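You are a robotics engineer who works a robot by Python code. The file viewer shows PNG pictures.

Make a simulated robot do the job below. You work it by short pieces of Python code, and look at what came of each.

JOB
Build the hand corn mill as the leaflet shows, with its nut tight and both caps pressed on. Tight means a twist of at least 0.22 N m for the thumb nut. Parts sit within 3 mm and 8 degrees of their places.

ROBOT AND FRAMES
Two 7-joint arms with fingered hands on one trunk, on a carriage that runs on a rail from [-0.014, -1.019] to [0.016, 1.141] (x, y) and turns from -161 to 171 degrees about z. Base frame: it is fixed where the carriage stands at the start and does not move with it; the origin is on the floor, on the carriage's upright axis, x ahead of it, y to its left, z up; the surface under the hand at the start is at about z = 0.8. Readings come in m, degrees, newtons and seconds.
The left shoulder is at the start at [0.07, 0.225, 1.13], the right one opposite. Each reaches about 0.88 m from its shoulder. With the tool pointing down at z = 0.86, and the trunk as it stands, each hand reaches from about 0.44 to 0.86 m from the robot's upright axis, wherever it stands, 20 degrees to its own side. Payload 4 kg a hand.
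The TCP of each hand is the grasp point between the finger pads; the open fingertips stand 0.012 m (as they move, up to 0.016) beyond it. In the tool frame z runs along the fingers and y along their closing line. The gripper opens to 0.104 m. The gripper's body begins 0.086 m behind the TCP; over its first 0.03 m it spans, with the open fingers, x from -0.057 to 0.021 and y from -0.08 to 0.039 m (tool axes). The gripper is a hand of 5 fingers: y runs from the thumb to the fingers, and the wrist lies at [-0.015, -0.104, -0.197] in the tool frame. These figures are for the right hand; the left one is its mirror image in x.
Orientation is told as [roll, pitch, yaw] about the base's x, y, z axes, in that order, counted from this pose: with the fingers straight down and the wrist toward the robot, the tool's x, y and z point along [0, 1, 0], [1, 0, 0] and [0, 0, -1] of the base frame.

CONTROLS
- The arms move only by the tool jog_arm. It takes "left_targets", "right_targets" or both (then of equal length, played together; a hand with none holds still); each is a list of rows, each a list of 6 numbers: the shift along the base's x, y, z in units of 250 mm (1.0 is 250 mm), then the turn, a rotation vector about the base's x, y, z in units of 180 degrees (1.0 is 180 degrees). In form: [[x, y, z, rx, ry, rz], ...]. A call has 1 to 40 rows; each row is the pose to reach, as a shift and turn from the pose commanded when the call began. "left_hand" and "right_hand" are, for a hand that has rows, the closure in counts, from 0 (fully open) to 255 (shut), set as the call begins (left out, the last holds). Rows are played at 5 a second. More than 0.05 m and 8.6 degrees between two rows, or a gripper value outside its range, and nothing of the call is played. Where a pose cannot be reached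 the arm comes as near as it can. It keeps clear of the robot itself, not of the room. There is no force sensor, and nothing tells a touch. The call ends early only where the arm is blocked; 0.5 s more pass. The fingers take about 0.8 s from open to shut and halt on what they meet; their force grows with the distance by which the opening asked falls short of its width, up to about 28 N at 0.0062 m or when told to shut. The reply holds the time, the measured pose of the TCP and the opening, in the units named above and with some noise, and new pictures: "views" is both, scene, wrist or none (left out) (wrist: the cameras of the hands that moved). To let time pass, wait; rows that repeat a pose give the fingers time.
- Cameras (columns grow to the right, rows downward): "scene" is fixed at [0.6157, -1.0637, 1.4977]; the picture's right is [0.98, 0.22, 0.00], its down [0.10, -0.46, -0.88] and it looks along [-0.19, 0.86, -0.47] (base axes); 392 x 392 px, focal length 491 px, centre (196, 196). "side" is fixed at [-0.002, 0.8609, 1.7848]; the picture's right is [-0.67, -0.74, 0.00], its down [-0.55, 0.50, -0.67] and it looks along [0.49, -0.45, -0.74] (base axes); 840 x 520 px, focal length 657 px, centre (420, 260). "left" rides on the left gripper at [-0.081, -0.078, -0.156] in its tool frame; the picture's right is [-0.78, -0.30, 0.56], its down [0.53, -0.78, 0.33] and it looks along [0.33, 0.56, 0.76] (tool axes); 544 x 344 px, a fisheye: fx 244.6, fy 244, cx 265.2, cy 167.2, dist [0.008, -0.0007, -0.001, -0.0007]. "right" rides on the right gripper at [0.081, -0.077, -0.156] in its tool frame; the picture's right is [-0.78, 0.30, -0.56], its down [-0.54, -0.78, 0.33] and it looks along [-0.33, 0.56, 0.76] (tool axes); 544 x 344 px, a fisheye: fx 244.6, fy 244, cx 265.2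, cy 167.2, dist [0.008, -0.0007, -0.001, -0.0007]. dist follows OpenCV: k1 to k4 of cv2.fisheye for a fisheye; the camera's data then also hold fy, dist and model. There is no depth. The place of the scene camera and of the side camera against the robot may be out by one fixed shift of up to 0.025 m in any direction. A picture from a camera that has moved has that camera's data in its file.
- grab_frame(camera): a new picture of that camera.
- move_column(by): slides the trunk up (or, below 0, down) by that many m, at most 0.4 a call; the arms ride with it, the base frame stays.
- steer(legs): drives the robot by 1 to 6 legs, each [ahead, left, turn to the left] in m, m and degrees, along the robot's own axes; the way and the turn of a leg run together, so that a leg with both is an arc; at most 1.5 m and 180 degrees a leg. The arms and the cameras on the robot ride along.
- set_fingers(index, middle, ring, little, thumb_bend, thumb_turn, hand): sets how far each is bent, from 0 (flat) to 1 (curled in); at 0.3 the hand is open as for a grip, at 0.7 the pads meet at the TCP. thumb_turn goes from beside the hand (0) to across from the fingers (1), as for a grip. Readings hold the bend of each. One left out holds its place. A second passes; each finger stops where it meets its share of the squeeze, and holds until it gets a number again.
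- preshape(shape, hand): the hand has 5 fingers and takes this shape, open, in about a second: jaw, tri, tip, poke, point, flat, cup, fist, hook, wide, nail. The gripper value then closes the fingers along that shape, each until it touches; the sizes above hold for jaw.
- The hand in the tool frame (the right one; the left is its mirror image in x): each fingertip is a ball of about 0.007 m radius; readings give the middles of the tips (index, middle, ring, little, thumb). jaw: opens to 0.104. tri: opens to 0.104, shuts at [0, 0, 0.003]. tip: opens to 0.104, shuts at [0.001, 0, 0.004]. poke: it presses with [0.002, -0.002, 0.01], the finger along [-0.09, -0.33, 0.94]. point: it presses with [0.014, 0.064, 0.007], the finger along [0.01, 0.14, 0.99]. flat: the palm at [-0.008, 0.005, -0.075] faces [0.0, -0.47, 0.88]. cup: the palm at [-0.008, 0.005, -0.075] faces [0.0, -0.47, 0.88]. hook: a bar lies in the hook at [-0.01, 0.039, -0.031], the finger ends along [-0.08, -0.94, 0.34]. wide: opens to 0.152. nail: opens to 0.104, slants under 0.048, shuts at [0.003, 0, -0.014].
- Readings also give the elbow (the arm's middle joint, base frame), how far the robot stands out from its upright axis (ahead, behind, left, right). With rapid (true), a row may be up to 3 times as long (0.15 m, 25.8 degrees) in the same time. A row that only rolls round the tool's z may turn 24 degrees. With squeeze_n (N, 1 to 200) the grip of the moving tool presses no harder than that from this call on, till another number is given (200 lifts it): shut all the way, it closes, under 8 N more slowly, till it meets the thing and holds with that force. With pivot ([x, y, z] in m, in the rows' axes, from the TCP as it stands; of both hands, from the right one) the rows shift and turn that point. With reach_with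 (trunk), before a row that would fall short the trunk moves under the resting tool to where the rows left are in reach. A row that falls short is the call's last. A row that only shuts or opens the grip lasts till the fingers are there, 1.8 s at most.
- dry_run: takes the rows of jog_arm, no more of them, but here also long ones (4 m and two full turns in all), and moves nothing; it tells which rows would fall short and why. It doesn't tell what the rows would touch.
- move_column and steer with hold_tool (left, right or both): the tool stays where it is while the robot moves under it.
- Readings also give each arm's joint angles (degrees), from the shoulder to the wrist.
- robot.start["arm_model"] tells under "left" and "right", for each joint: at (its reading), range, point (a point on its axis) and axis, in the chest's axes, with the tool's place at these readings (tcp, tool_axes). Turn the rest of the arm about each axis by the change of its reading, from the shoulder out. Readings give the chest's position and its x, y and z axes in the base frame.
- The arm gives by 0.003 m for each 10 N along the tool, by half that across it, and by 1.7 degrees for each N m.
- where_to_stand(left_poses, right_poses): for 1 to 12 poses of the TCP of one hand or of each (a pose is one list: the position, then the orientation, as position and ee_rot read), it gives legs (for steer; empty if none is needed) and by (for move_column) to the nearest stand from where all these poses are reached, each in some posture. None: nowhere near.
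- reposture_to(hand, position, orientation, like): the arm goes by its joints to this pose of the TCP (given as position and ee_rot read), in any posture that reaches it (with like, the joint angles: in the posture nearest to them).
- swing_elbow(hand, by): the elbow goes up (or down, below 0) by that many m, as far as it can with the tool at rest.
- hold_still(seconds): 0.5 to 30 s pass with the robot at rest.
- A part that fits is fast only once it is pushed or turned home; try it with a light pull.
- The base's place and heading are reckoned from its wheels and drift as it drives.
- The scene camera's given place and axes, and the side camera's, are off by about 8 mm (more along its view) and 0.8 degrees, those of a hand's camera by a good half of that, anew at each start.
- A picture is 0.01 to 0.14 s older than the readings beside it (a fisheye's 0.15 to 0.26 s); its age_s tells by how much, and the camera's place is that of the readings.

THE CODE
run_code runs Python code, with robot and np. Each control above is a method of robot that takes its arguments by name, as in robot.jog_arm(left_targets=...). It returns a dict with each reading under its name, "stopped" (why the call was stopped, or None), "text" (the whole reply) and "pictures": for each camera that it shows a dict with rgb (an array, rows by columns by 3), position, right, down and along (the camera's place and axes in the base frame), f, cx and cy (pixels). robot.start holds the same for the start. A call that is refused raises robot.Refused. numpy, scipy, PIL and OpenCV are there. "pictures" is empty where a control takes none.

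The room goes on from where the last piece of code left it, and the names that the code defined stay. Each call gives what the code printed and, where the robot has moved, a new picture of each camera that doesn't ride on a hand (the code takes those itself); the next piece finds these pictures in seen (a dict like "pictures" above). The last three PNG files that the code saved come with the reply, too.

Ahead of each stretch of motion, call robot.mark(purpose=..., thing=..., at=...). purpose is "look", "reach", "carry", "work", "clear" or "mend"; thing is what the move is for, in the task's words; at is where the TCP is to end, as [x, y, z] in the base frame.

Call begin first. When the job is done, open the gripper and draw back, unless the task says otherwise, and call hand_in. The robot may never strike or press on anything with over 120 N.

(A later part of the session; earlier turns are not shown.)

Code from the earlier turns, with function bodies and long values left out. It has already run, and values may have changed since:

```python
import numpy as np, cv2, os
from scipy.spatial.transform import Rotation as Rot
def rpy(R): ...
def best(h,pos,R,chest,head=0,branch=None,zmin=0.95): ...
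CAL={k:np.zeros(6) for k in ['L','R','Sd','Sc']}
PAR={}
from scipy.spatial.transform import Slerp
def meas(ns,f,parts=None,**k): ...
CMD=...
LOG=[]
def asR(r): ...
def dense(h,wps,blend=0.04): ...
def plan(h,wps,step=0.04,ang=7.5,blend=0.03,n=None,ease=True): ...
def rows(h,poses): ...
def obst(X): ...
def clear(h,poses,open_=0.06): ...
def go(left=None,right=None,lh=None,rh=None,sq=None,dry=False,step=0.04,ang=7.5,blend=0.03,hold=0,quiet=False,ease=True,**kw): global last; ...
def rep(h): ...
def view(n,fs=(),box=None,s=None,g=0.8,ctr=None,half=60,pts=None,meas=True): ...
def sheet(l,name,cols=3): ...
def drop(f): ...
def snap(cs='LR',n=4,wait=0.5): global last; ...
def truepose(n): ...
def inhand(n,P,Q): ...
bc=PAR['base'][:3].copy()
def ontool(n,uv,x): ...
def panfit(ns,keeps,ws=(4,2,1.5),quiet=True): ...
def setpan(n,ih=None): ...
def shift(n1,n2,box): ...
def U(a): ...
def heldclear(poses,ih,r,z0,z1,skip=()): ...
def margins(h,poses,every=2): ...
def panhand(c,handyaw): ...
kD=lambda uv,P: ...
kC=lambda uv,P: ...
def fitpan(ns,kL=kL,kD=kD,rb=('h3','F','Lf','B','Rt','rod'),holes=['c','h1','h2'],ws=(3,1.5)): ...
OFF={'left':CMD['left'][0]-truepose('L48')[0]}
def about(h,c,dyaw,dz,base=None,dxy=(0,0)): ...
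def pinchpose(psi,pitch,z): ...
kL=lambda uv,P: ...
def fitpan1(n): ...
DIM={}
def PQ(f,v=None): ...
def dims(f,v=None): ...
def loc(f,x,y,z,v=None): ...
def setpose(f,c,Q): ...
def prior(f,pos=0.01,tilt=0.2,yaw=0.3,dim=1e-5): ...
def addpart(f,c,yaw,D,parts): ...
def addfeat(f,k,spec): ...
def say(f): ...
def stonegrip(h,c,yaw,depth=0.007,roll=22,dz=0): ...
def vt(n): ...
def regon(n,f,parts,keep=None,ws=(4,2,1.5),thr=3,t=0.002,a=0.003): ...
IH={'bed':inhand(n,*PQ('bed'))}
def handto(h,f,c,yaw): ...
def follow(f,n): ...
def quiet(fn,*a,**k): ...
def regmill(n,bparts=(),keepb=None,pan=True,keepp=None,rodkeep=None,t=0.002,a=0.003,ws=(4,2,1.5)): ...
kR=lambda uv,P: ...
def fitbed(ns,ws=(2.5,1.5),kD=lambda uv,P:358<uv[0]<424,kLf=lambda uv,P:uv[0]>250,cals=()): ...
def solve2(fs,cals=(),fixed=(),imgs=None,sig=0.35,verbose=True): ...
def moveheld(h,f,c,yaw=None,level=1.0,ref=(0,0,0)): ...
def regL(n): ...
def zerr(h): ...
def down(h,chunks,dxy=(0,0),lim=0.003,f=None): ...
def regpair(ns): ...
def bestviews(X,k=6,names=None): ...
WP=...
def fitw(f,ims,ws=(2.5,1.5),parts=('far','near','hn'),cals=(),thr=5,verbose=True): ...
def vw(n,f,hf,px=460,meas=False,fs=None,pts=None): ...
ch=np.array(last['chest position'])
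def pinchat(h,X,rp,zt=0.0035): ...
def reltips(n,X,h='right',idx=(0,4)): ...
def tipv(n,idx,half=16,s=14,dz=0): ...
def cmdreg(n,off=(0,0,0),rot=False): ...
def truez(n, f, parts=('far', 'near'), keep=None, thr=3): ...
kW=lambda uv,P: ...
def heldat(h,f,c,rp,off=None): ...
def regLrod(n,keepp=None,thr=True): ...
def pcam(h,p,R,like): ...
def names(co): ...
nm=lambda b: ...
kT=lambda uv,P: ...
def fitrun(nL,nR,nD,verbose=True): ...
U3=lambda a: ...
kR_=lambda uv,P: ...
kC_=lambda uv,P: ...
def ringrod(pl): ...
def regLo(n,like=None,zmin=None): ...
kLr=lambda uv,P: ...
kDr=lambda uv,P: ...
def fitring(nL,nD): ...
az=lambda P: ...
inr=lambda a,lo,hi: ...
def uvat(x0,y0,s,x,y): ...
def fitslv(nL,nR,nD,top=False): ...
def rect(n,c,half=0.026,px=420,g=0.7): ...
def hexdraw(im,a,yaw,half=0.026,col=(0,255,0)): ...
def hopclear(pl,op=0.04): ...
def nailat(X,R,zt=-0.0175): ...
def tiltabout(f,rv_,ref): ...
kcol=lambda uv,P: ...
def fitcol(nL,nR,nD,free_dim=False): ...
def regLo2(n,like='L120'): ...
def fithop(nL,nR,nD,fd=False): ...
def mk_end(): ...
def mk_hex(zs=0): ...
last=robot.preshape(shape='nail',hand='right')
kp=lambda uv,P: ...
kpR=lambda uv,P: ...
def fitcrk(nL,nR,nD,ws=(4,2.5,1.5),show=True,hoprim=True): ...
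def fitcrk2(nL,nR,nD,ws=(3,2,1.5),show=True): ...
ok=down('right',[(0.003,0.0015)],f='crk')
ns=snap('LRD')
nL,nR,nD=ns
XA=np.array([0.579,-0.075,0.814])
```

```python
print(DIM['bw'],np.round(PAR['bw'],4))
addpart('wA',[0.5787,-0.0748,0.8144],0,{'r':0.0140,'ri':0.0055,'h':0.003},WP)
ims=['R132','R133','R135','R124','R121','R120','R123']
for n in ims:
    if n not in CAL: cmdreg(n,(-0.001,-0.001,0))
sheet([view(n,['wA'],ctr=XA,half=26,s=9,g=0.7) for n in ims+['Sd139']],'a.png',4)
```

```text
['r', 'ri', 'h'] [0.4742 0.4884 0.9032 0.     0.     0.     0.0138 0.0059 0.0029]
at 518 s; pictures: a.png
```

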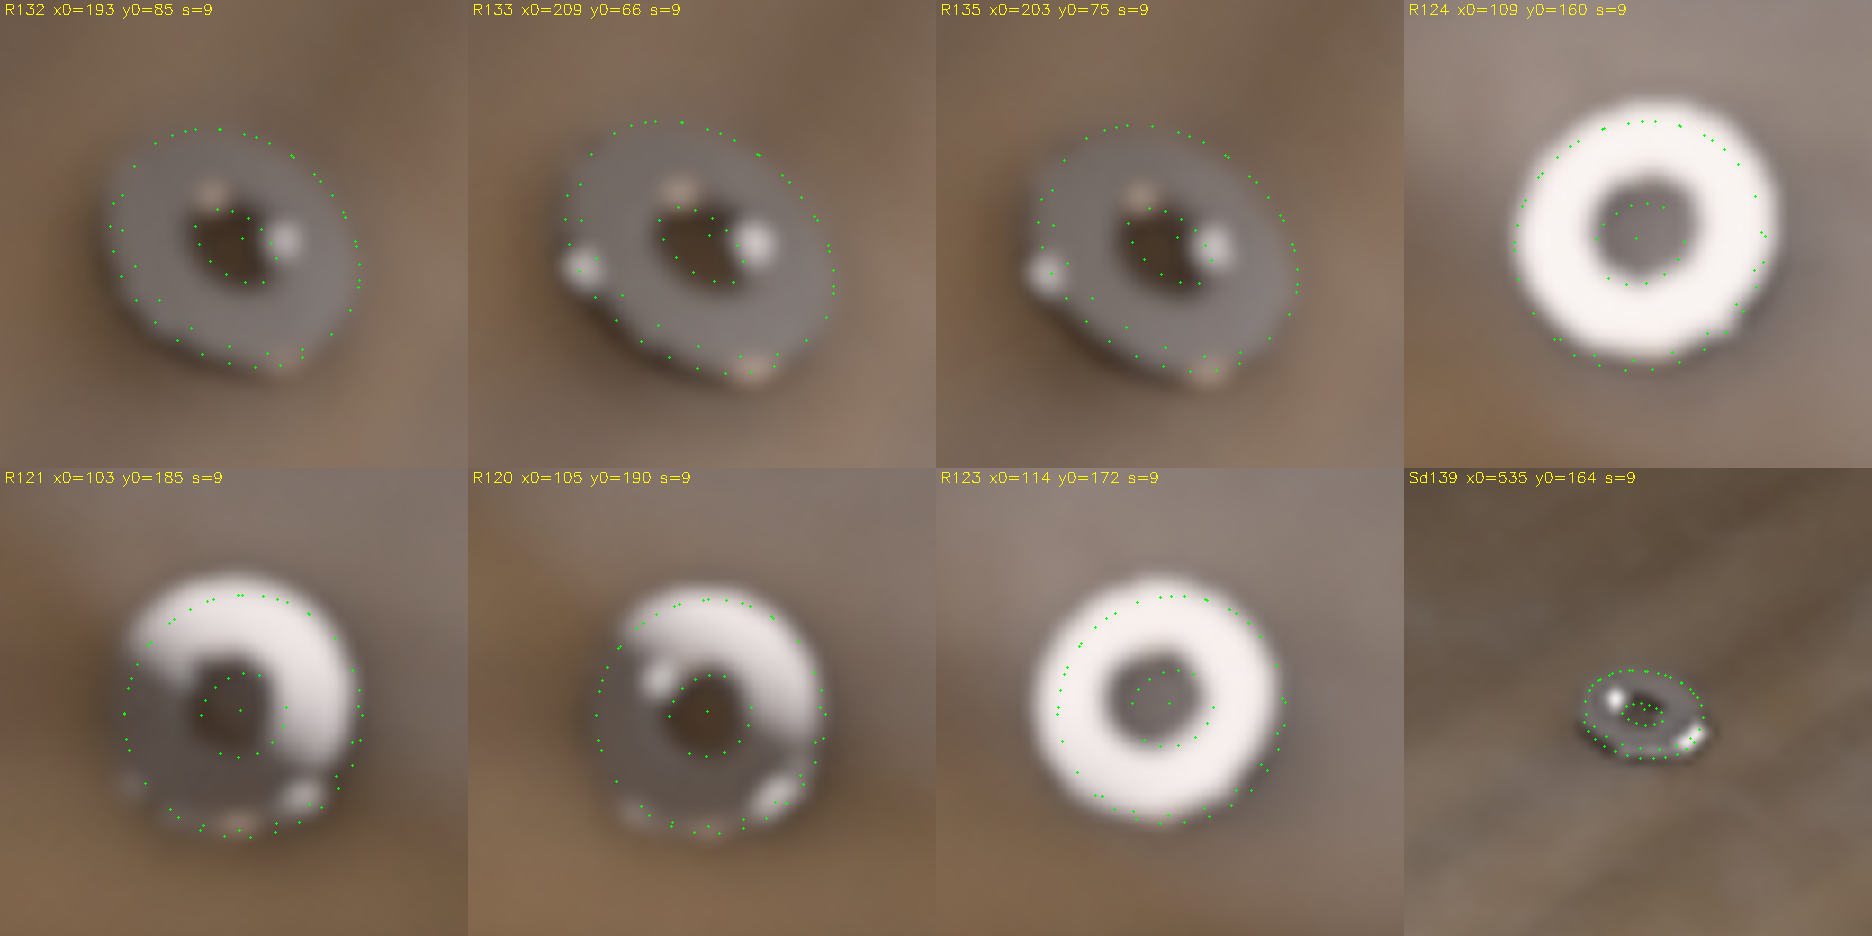

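```python
PAR['wA'][:3]=[0.579,-0.0748,0.8144]; PAR['wA'][6:9]=[0.0143,0.0059,0.003]
for yw in range(-60,61,15):
    print(yw,[round(float(best('right',np.array([0.579,-0.075,z]),asR([0,0,yw]),ch,branch=-1)[0])) for z in (0.80,0.84)], np.round(best('right',np.array([0.579,-0.075,0.8]),asR([0,0,yw]),ch,branch=-1)[1]))
for yw in (10,20,30,40,50):
  print('rod',yw,[round(float(best('right',np.r_[bc[:2],z],asR([8,0,yw]),ch,branch=-1)[0])) for z in (0.975,1.05)])
```

```text
-60 [26, 28] [  81.   44. -121.   87. -133.   70.  -54.]
-45 [33, 23] [ 18.  28. -18.  91.  -1. -82.  61.]
-30 [18, 20] [  82.   52. -124.   93. -146.   52.  -73.]
-15 [15, 20] [  70.   58. -106.   93. -149.   44.  -95.]
0 [23, 27] [  41.   59.  -65.   91. -141.   42. -135.]
15 [29, 25] [  79.   60. -118.   87. -126.   18. -138.]
30 [30, 28] [  17.   25.    5.   81. -134.   72.  140.]
45 [43, 38] [ 63.  59. -92.  75. -65.  32. 129.]
60 [61, 57] [ 53.  55. -74.  66. -66.  48. 111.]
rod 10 [18, 17]
rod 20 [20, 20]
rod 30 [23, 23]
rod 40 [24, 24]
rod 50 [25, 26]
at 518 s; pictures: none, as the robot has not moved
```

```python
_obst0=obst
def obst(X):
    d=_obst0(X); c,Q=PQ('crk'); Y=(X-c)@Q
    d['crank']=np.linalg.norm(np.maximum(np.c_[np.maximum(Y[:,0]-0.119,-0.084-Y[:,0]),np.abs(Y[:,1])-0.022,Y[:,2]],0),axis=1)
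    d['cw']=np.hypot(np.maximum(np.hypot(Y[:,0]+0.0597,Y[:,1])-0.0193,0),np.maximum(Y[:,2]-0.0124,0))
    d['pin']=np.hypot(np.maximum(np.hypot(Y[:,0]-0.1064,Y[:,1])-PINR[0],0),np.maximum(Y[:,2]-PINR[1],0))
    return d
PINR=[0.0052,0.052]
OFF['right']=np.array([-0.001,-0.001,0.0])
p0,Rc=CMD['right']
res={}
for yw in (45,15,0):
    Rw=asR([0,0,yw]); pw=nailat(np.r_[PAR['wA'][:2],0.8114+0.0175-0.0104],Rw); pw[2]=0.826
    W=[(p0+[0,0,0.088],Rc),(np.array([0.50,0.38,1.07]),[0,0,(73+yw)/2+10]),(np.array([0.56,0.05,0.93]),[0,0,yw]),(pw+[0,0,0.03],Rw),(pw,Rw)]
    pl=plan('right',W,0.045,8,0.02)
    r_=robot.dry_run(right_targets=rows('right',pl+[(pw-[0,0,0.026],Rw)]))
    print(yw,len(pl),r_['text'].split('fingertips at')[0][:400]); res[yw]=W
```

```text
45 18 right hand would fall short: row 12, 13, 14, 15, 16, 17, 18, 19 (row 12: joint 7 at its end (1 is at the shoulder); short by 0.04 m and 2.0 degrees; another posture of the arm reaches the last pose; with reach_with the robot looks for a place from which the rows are in reach)
right 
15 18 every row is in reach
right 
0 19 every row is in reach
right
at 520 s; pictures: scene, side
```

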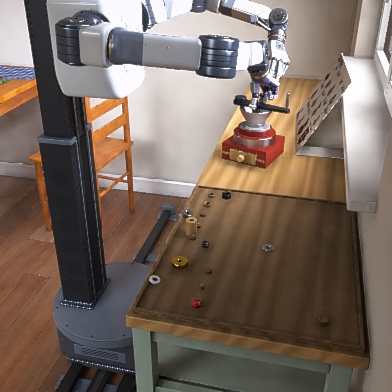

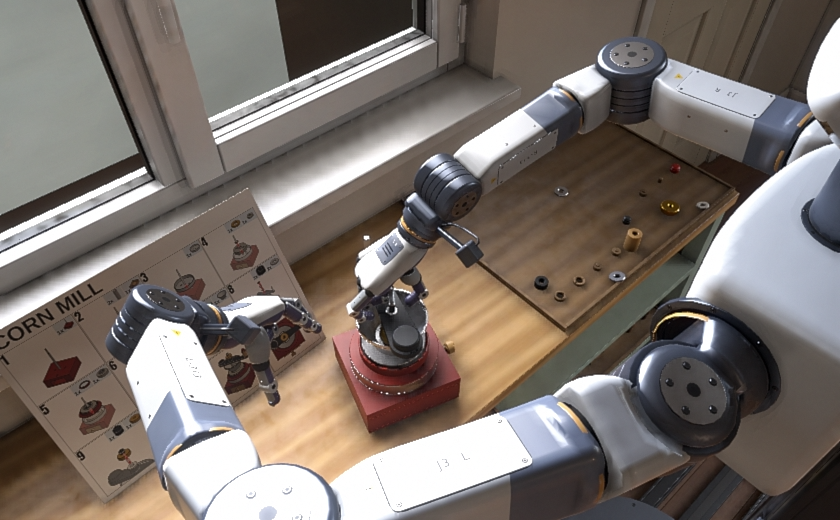

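```python
Rw=asR([0,0,0]); pw=nailat(np.r_[PAR['wA'][:2],0.8185],Rw); pw[2]=0.822
W=[(p0+[0,0,0.092],Rc),(np.array([0.50,0.36,1.07]),[0,0,50]),(np.array([0.565,0.03,0.92]),[0,0,5]),(pw+[0,0,0.025],Rw),(pw,Rw)]
pl=plan('right',W,0.045,8,0.012); print(len(pl),clear('right',pl[2:],0.035))
for p_,R_ in pl[:6]: print(np.round(p_-p0,3),np.round(rpy(R_),1))
```

```text
18 {'table': (0.008, 15, 23), 'rod': (0.013, 0, 14)}
[ 0.    -0.     0.022] [ 1.   1.1 73. ]
[ 0.    -0.     0.067] [ 1.   1.1 73. ]
[ 0.004 -0.023  0.093] [ 0.8  1.  68.7]
[ 0.011 -0.066  0.096] [ 0.4  0.6 60.8]
[ 0.018 -0.109  0.099] [ 0.1  0.2 52.9]
[ 0.026 -0.151  0.088] [ 0.   0.  46.5]
at 520 s; pictures: none, as the robot has not moved
```

```python
def planv(h,wps,vf,ang=8,blend=0.02):
    """rows with a step length that depends on the place: vf(s from start, s to end)"""
    ps,qs=dense(h,wps,blend); ds=np.linalg.norm(np.diff(ps,axis=0),axis=1); s=np.r_[0,np.cumsum(ds)]; sm=(s[1:]+s[:-1])/2
    st=np.array([vf(a,s[-1]-a) for a in sm])
    da=np.degrees(Rot.from_matrix(qs[1:]@qs[:-1].transpose(0,2,1)).magnitude()); c=np.r_[0,np.cumsum(np.maximum(ds/st,da/ang)+1e-9)]
    n=int(np.ceil(c[-1])); S=Slerp(c,Rot.from_matrix(qs))
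    return [(np.array([np.interp(x,c,ps[:,j]) for j in range(3)]),S(min(x,c[-1])).as_matrix()) for x in np.linspace(0,c[-1],n+1)[1:]]
def ramp(v0=0.012,k0=0.25,v1=0.008,k1=0.45,vmax=0.045): return lambda a,b: min(vmax,v0+k0*a,v1+k1*b)
def play(h,pl,g=None,sq=None,**kw):
    global last
    for i0 in range(0,len(pl),40):
        a={h+'_targets':rows(h,pl[i0:i0+40])}
        if g is not None: a[h+'_hand']=int(g)
        if sq is not None: a['squeeze_n']=sq
        r=robot.jog_arm(**a,**kw); last=r; CMD[h]=pl[i0:i0+40][-1]
        if r['stopped']: print('STOPPED',r['stopped'],r['text']); break
    LOG.append((r,dict(CMD))); rep(h); return r
def dryp(h,pl):
    t=robot.dry_run(**{h+'_targets':rows(h,pl if len(pl)<=40 else pl[1::2]+[pl[-1]])})['text'].split('fingertips at')[0]; print(len(pl),'rows:',t[:500]); return 'every row is in reach' in t
pl=planv('right',W,ramp(),8,0.012)
if dryp('right',pl):
    robot.mark(purpose='reach',thing='steel washer',at=[0.579,-0.075,0.80])
    play('right',pl,sq=200)
    ns=snap('LRD'); nL,nR,nD=ns; regLo2(nL); cmdreg(nR,OFF['right'])
    sheet([view(nR,['wA'],box=(150,100,370,300),s=4,g=0.6),view(nL,['crk'],box=(200,20,390,140),s=5),view(nD,['crk'],ctr=PQ('crk')[0],half=70,s=6)],'a.png',2)
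```

```text
21 rows: every row is in reach
right 
t 526.9 right pos [0.5792, -0.0761, 0.8218] err mm [ 0.7  0.7 -0.2] rot [0.4, 0.2, 0.4] open 0.0491 q [78.6, 61.8, -113.9, 93.7, -139.6, 31.9, -113.9]
L140 tcp from cam [0.477  0.6559 1.0203] [-22.19  -0.47 -60.03] minus cmd mm [ 0.6 -1.6  0.3]
R140 tcp from cam [ 0.5792 -0.0769  0.8238] [ 0.3 -0.   0.4] minus cmd mm [ 0.7 -0.1  1.8]
left picture moved (array([-0.09, -0.31]), 0.974) (array([-0.02, -0.19]), 0.97)
at 528 s; pictures: scene, side, a.png
```

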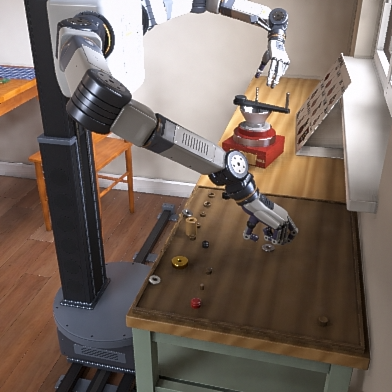

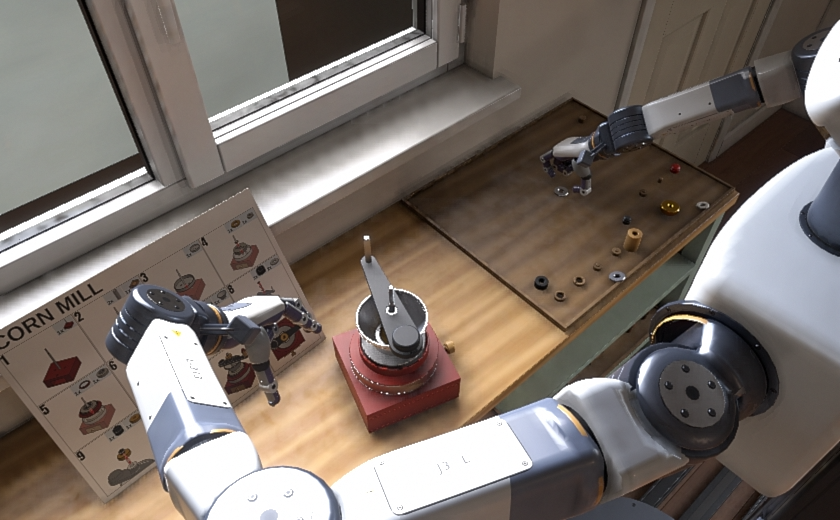

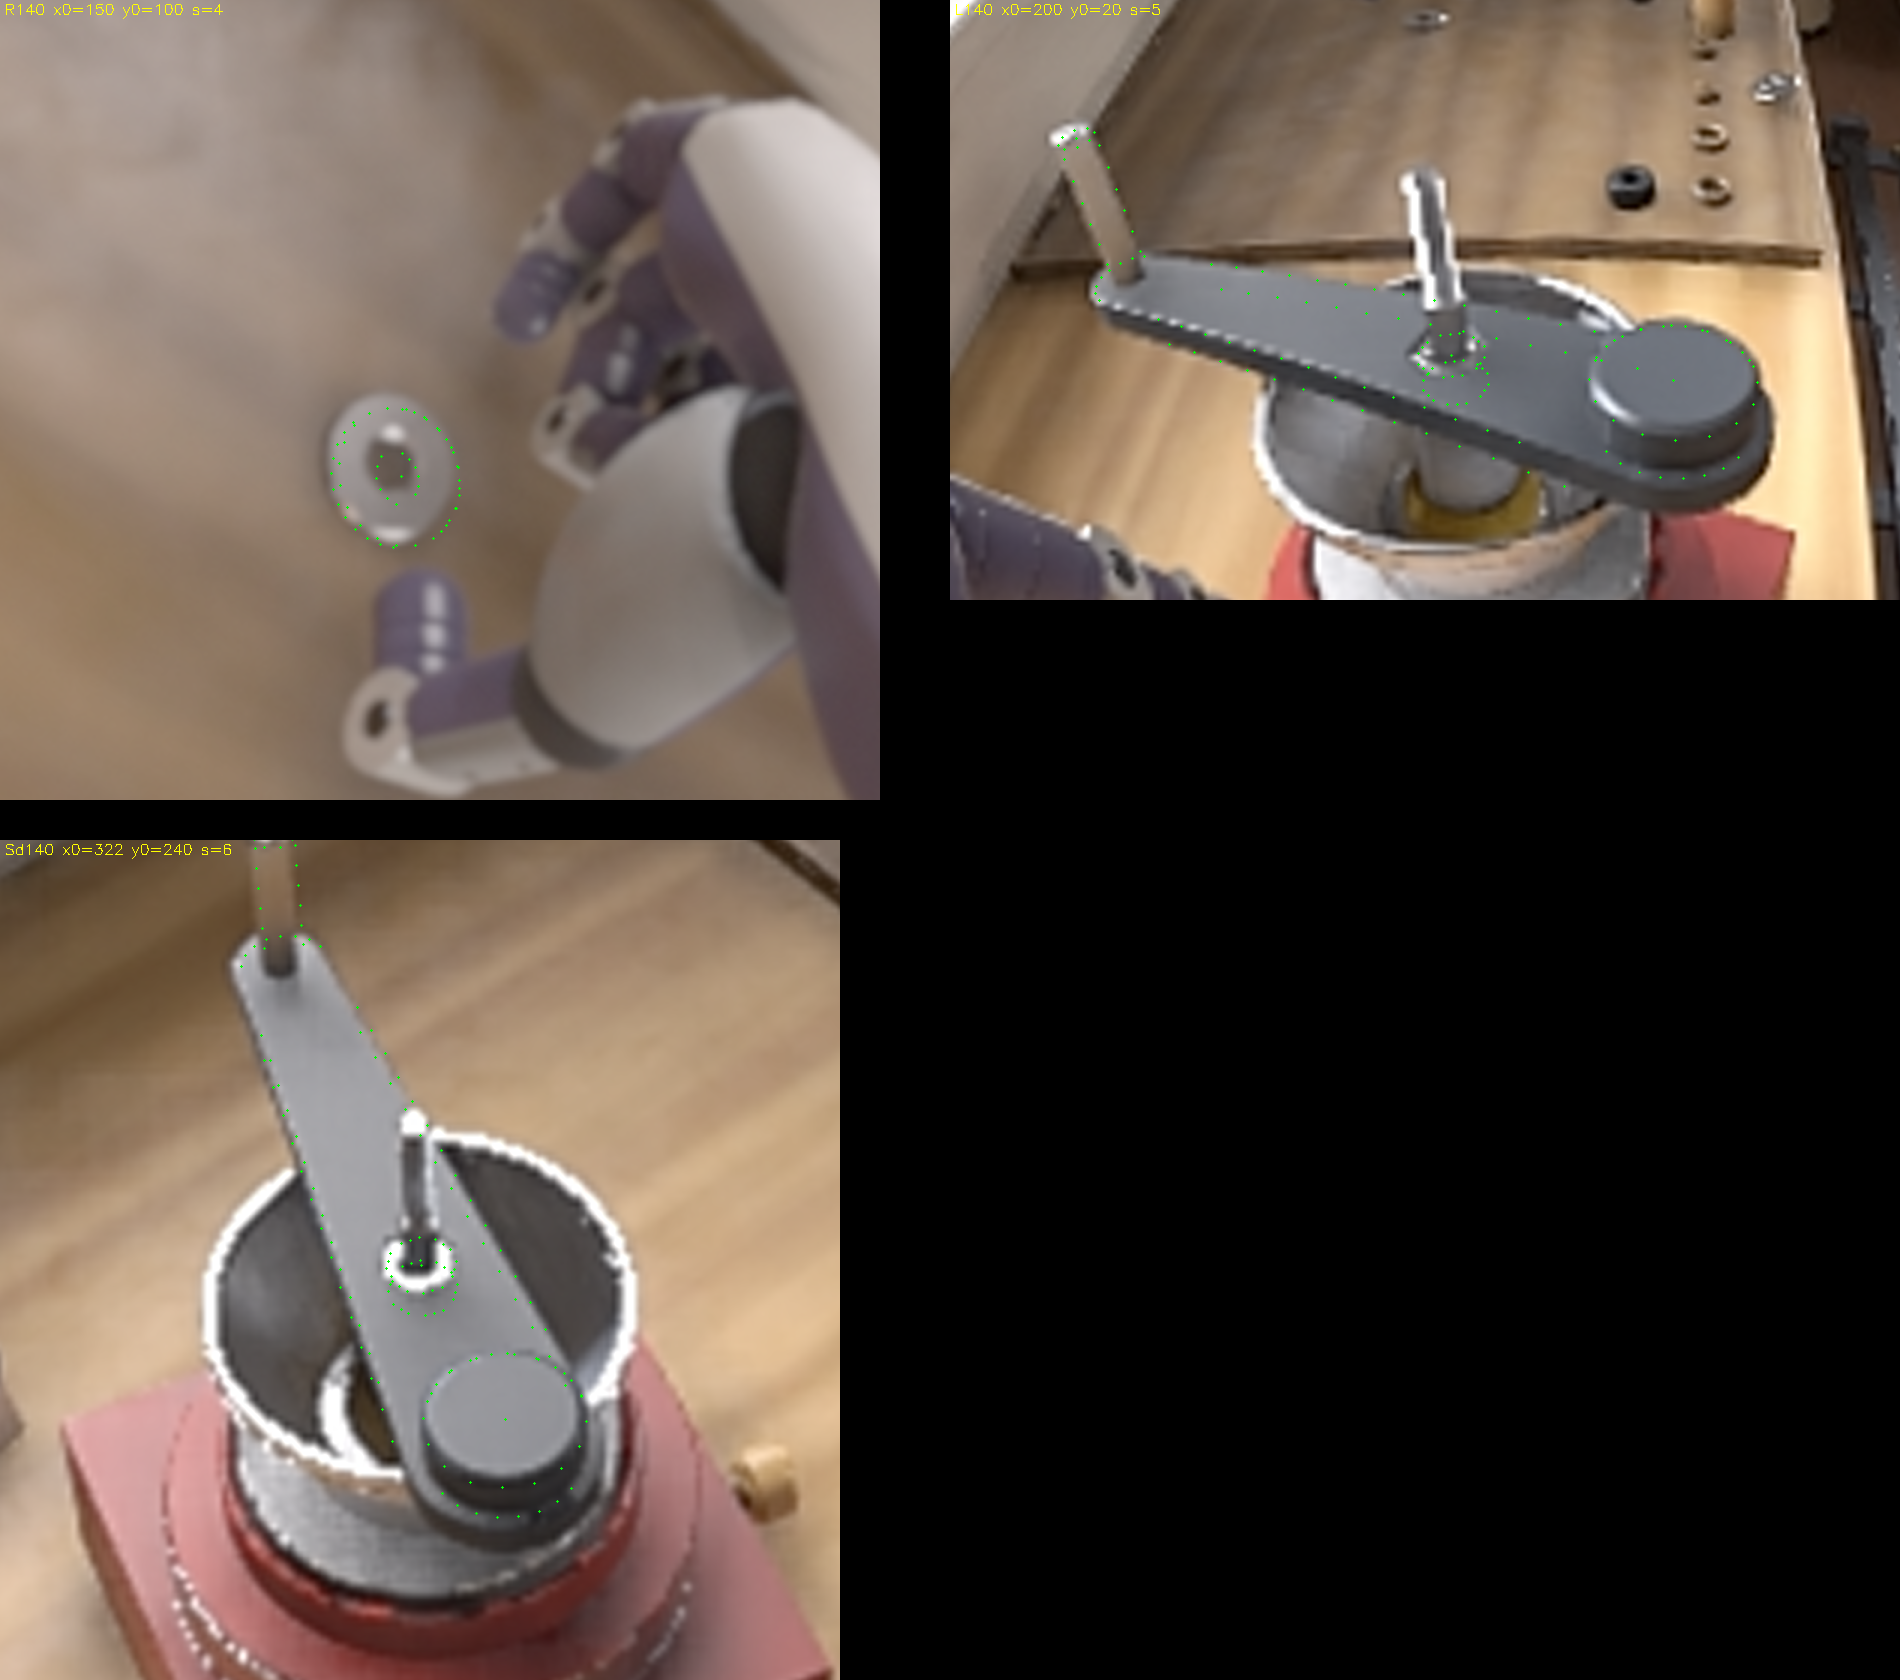

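```python
def fitseatedcrk(nL,nD):
    def lx(P): c,Q=PQ('crk'); return ((P-c)@Q)
    PAR['crk'][:2]=bc[:2]; prior('crk',[0.0003,0.0003,0.002],0.03,0.05,1e-5)
    for w in (2.5,1.5):
        drop('crk')
        meas([nL],'crk',['cwf','pin'],w=w,thr=3)
        meas([nL],'crk',['e1','e2','b1','b2'],w=w,thr=5,keep=lambda uv,P: ((lx(P)[1]>0)==(lx(P)[2]<-0.004)) and abs(lx(P)[0])>0.015)
        meas([nD],'crk',['cwf','pin'],w=w,thr=3)
        meas([nD],'crk',['e2','b1'],w=w,thr=3)
        solve2(['crk'],verbose=(w==1.5))
    say('crk')
fitseatedcrk(nL,nD)
# washer relative to the hand: hand height from the readings
p_,R_=truepose(nR); CAL[nR][2]+=0.8225-p_[2]
prior('wA',[0.004,0.004,1e-5],1e-5,1e-5,1e-5); drop('wA')
fitw('wA',[nR],ws=(3.5,2.5,1.5),thr=2)
p_,R_=truepose(nR); c_=PQ('wA')[0]
print('washer in tool',np.round((c_-p_)@R_*1000,1)); reltips(nR,c_)
sheet([view(nR,['wA'],ctr=c_,half=40,s=10,g=0.7)],'a.png',2)
```

```text
crk [ 474.   488.5  988.5   -5.7    4.2 -355.1] +- [0.2 0.2 0.2 5.9 4.5 2.1]
{('L140', 'crk'): (41, 0.14), ('Sd140', 'crk'): (50, 0.34)}
crk c [0.474  0.4885 0.9885] from rod mm [-0.2  0.2] axis deg [0.2 0.3] yaw -20.3 {'Lp': np.float64(106.4), 'Lc': np.float64(59.7), 'w0': np.float64(23.9), 'w1': np.float64(11.8), 't': np.float64(9.4), 'rc': np.float64(19.3), 'hc': np.float64(12.4), 'rp': np.float64(5.2), 'hp': np.float64(51.6), 'a': np.float64(8.3)}
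wA [580.8 -72.6 814.4   0.   -0.    0. ] +- [0.1 0.1 0.  0.  0.  0. ]
{('R140', 'wA'): (27, 0.32)}
wA c [ 0.5808 -0.0726  0.8144] from rod mm [ 106.7 -561. ] axis deg [-0. -0.] yaw 0.0 {'r': np.float64(14.3), 'ri': np.float64(5.9), 'h': np.float64(3.0)}
washer in tool [3.1 1.4 8.1]
tips rel mm [[ 31.1  -1.8  21.2]
 [-33.9  -2.8  22.8]] cmd-true [-1.  -1.  -0.5]
at 528 s; pictures: a.png
```

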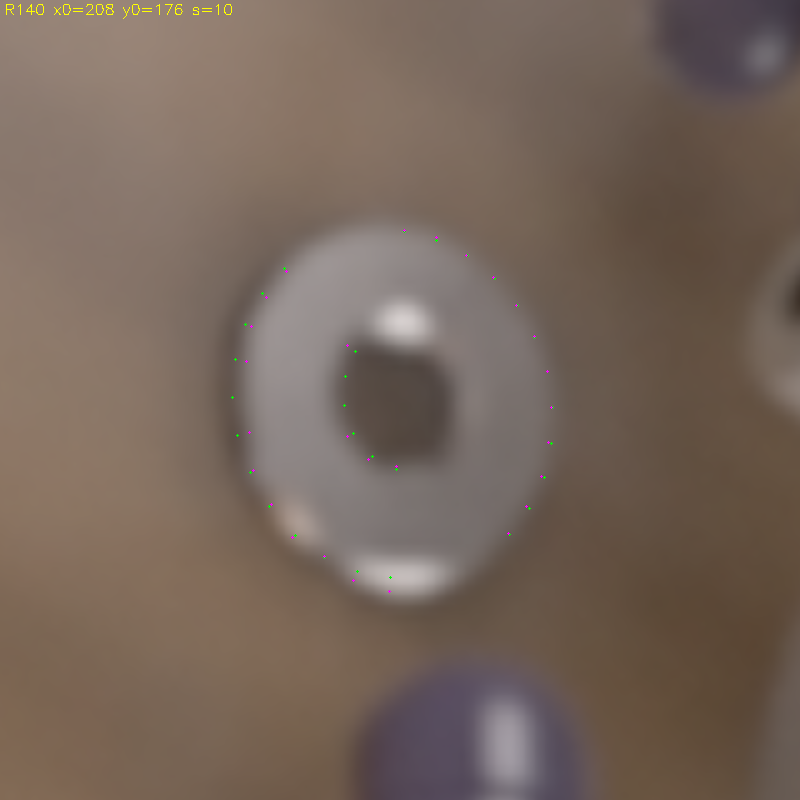

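```python
p0,Rc=CMD['right']
tg=np.r_[p0[0]+0.0012,p0[1]+0.0013,0.7992]
go(right=[(np.r_[tg[:2],0.812],None),(tg,None)],rh=160,step=0.005,blend=0.003)
print(zerr('right'),last['right_opening'],np.round(np.array(last['right_fingertips'])*1000,1)[[0,4]].tolist())
go(right=[(tg,None)],rh=255,sq=5,hold=0)
print(zerr('right'),last['right_opening'],np.round(np.array(last['right_fingertips'])*1000,1)[[0,4]].tolist())
if 0.02<last['right_opening']<0.034:
    robot.mark(purpose='carry',thing='steel washer',at=[0.474,0.488,0.978])
    go(right=[(tg+[0,0,0.024],None)],step=0.008)
    print(last['right_opening'],np.round(np.array(last['right_fingertips'])*1000,1)[[0,4]].tolist())
ns=snap('RC'); nR=ns[0]; cmdreg(nR,OFF['right'])
sheet([view(nR,[],box=(200,140,340,280),s=6,g=0.7),view(ns[1],[],ctr=tg+[0,0,0.03],half=35,s=12)],'a.png',2)
```

```text
t 531.9 right pos [0.5794, -0.0738, 0.8011] err mm [-0.3  1.7  1.9] rot [0.4, 0.0, 0.3] open 0.0393 q [75.0, 59.9, -112.7, 90.9, -143.1, 30.3, -110.9]
0.0019000000000000128 0.0393 [[1.4, 25.4, -13.8], [0.9, -26.6, -14.5]]
t 533.0 right pos [0.5799, -0.0736, 0.8012] err mm [0.2 1.9 2. ] rot [0.4, 0.0, 0.3] open 0.0262 q [75.0, 59.8, -112.7, 90.9, -143.0, 30.3, -111.0]
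0.0020000000000000018 0.0262 [[2.7, 15.8, -14.4], [1.9, -24.7, -14.7]]
t 534.1 right pos [0.5797, -0.0734, 0.8226] err mm [ 0.   2.1 -0.6] rot [0.3, 0.2, 0.3] open 0.0217 q [78.2, 61.7, -113.1, 93.7, -139.5, 32.3, -114.2]
0.0217 [[2.9, 16.6, -13.6], [2.3, -23.3, -14.5]]
R141 tcp from cam [ 0.579  -0.0756  0.8232] [0.32 0.06 0.33] minus cmd mm [-0.7 -0.1 -0. ]
at 535 s; pictures: scene, side, a.png
```

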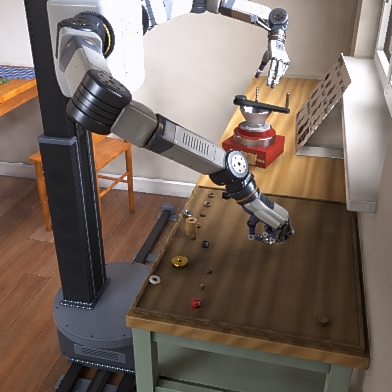

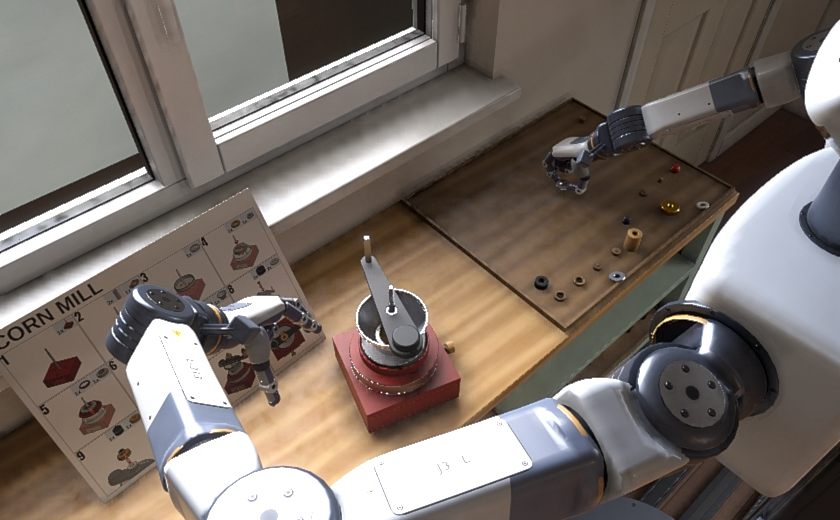

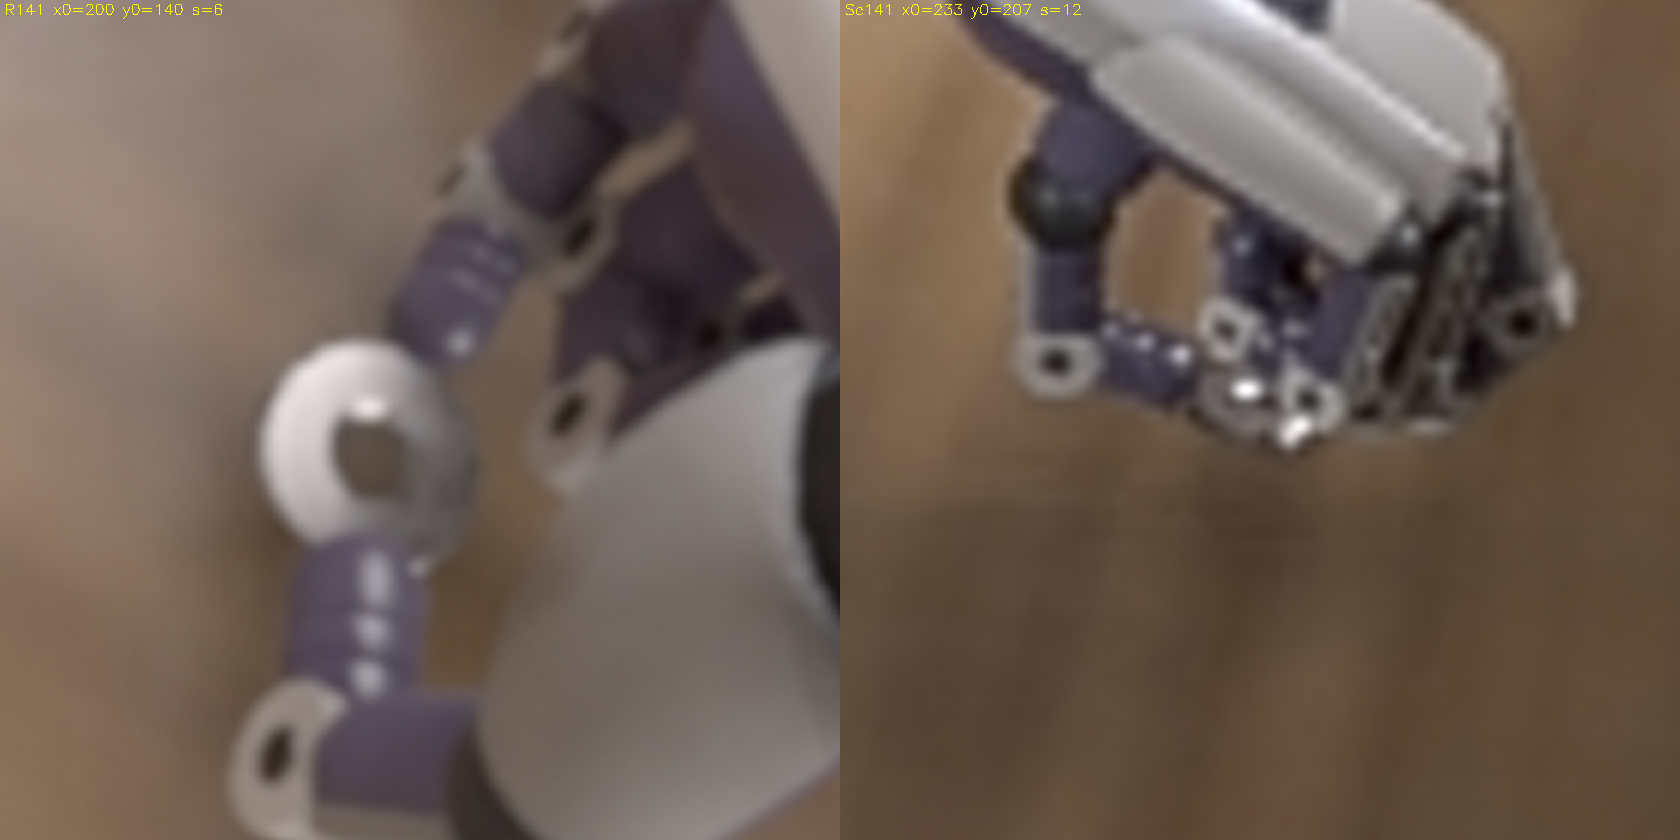

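```python
p_,R_=truepose(nR)
PAR['wA'][:3]=p_+R_@np.array([0.002,-0.003,-0.0155]); PAR['wA'][3:5]=0
def fitheldw(f,nR,others=(),pos=(0.002,0.002,0.0012),ws=(4,2.5,1.5),tilt=0.2,kp=None,verbose=True):
    prior(f,pos,tilt,1e-5,1e-5); drop(f)
    for w in ws:
        meas([nR],f,['far','near','hn','hf'],w=w,thr=3,keep=kp)
        if others: meas(list(others),f,['far','near'],w=min(w,2),thr=5)
        solve2([f],verbose=verbose and w==ws[-1])
    if verbose: say(f)
    IH[f]=inhand(nR,*PQ(f)); print('in hand',np.round(IH[f][0]*1000,1),'axis',np.round(np.degrees(IH[f][1][:2,2]),1))
fitheldw('wA',nR,kp=lambda uv,P: not(uv[1]>228 and uv[0]<272) and not(uv[1]<203 and uv[0]>264))
sheet([view(nR,['wA'],box=(230,180,300,250),s=12,g=0.7),view('Sc141',['wA'],ctr=PQ('wA')[0],half=20,s=20)],'a.png',2)
```

```text
wA [ 577.7  -71.1  838.1 -245.2  -58.1    0. ] +- [ 0.5  0.6  1.1 35.  27.7  0. ]
{('R141', 'wA'): (16, 0.15)}
wA c [ 0.5777 -0.0711  0.8381] from rod mm [ 103.5 -559.4] axis deg [-3.3 13.9] yaw 0.0 {'r': np.float64(14.3), 'ri': np.float64(5.9), 'h': np.float64(3.0)}
in hand [  3.5  -3.  -14.9] axis [14.2 -3.3]
at 535 s; pictures: a.png
```

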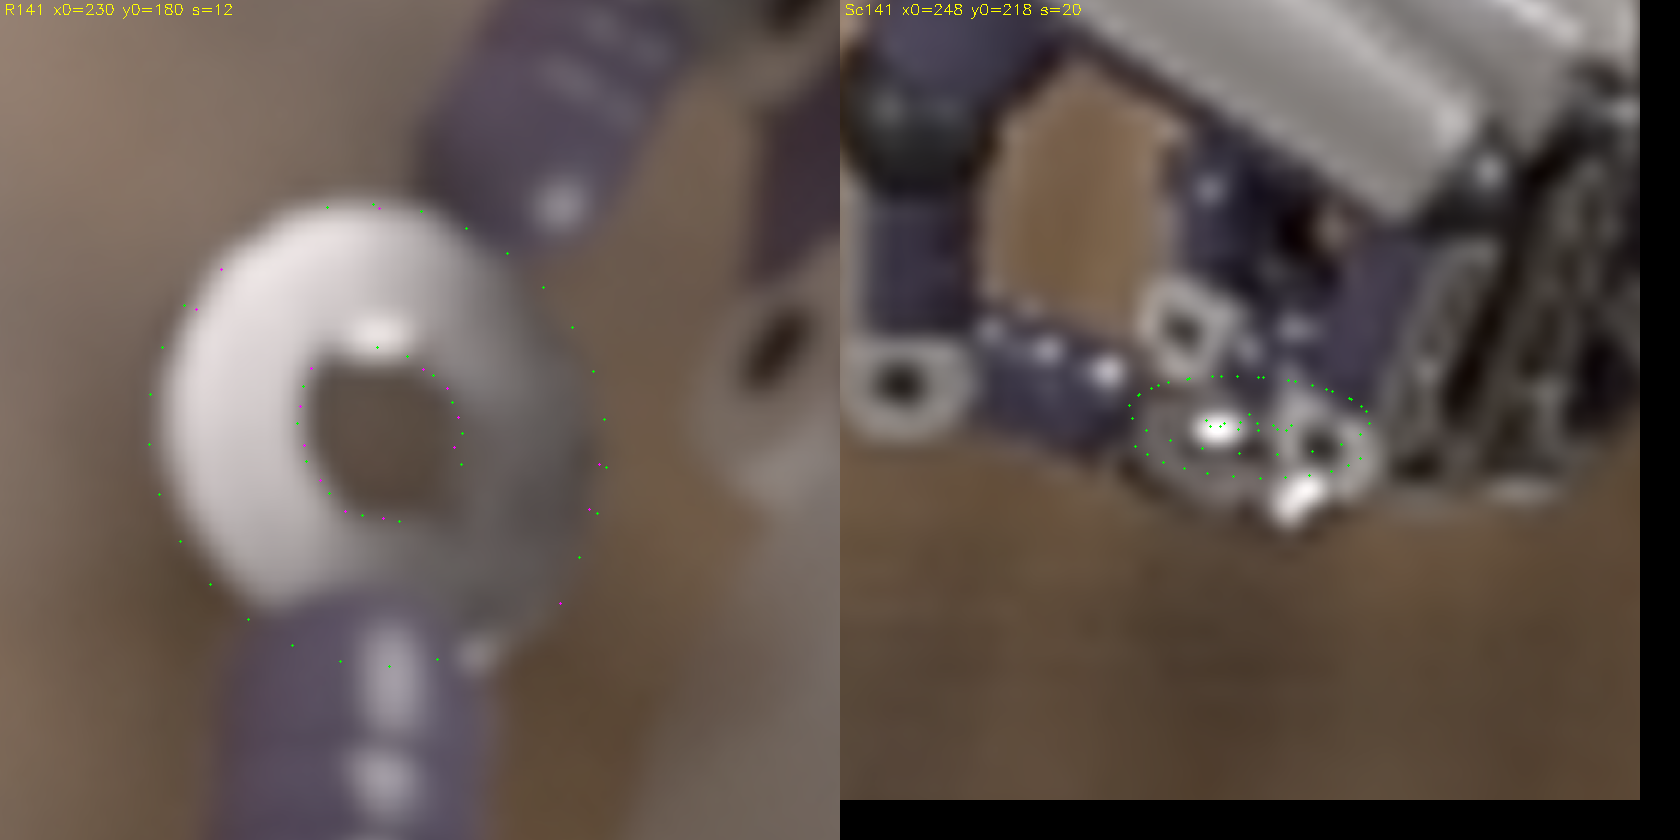

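```python
IH['wA']=(np.array([0.003,-0.003,-0.0145]),asR([0,0,0]).T@np.eye(3))
OFF['right']=np.array([0.0003,-0.002,0.0])
pT,RT_=heldat('right','wA',np.r_[bc[:2],1.063],[8,0,40])
p0,Rc=CMD['right']
W=[(p0+[0,0.01,0.05],Rc),(np.array([0.53,0.18,1.02]),[3,0,18]),(pT+[0,-0.07,0.022],[8,0,38]),(pT+[0,0,0.008],RT_),(pT,RT_)]
pl=planv('right',W,ramp(0.018,0.25,0.006,0.3,0.045),8,0.025); print(len(pl),clear('right',pl,0.025))
print(heldclear(pl,IH['wA'],0.0143,-0.003,0))
if dryp('right',pl+[(pT-[0,0,0.04],RT_),(pT-[0,0,0.072],RT_)]):
    ref_n=nR
    play('right',pl); print(last['right_opening'])
    ns=snap('LRD'); nL,nR,nD=ns; regLo2(nL); cmdreg(nR,OFF['right']); follow('wA',nR); say('wA')
    sheet([view(nR,['wA','thr'],box=(210,160,310,260),s=8,g=0.7),view(nL,['wA','thr'],ctr=PQ('wA')[0],half=35,s=12),view(nD,['wA','thr'],ctr=PQ('wA')[0],half=30,s=14)],'a.png',2)
```

```text
20 {'table': (0.03, 0, 23), 'rod': (0.01, 19, 23)}
{'rod': (0.015, 19)}
22 rows: every row is in reach
right 
t 541.5 right pos [0.477, 0.4896, 1.0486] err mm [-0.4  2.1  0.4] rot [8.4, -0.1, 40.1] open 0.0218 q [95.1, 1.5, -96.1, 93.4, -113.8, 56.7, -115.6]
0.0218
L142 tcp from cam [0.4771 0.656  1.0202] [-22.2   -0.47 -60.03] minus cmd mm [ 0.7 -1.5  0.2]
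R142 tcp from cam [0.4771 0.4894 1.0482] [ 8.36 -0.17 39.99] minus cmd mm [-0.3  1.8 -0.1]
left picture moved (array([-0.25, -0.28]), 0.969) (array([-0.01, -0.11]), 0.975)
wA c [0.4742 0.4883 1.063 ] from rod mm [ 0.  -0.1] axis deg [ 5.2 -6.5] yaw 40.0 {'r': np.float64(14.3), 'ri': np.float64(5.9), 'h': np.float64(3.0)}
at 543 s; pictures: scene, side, a.png
```

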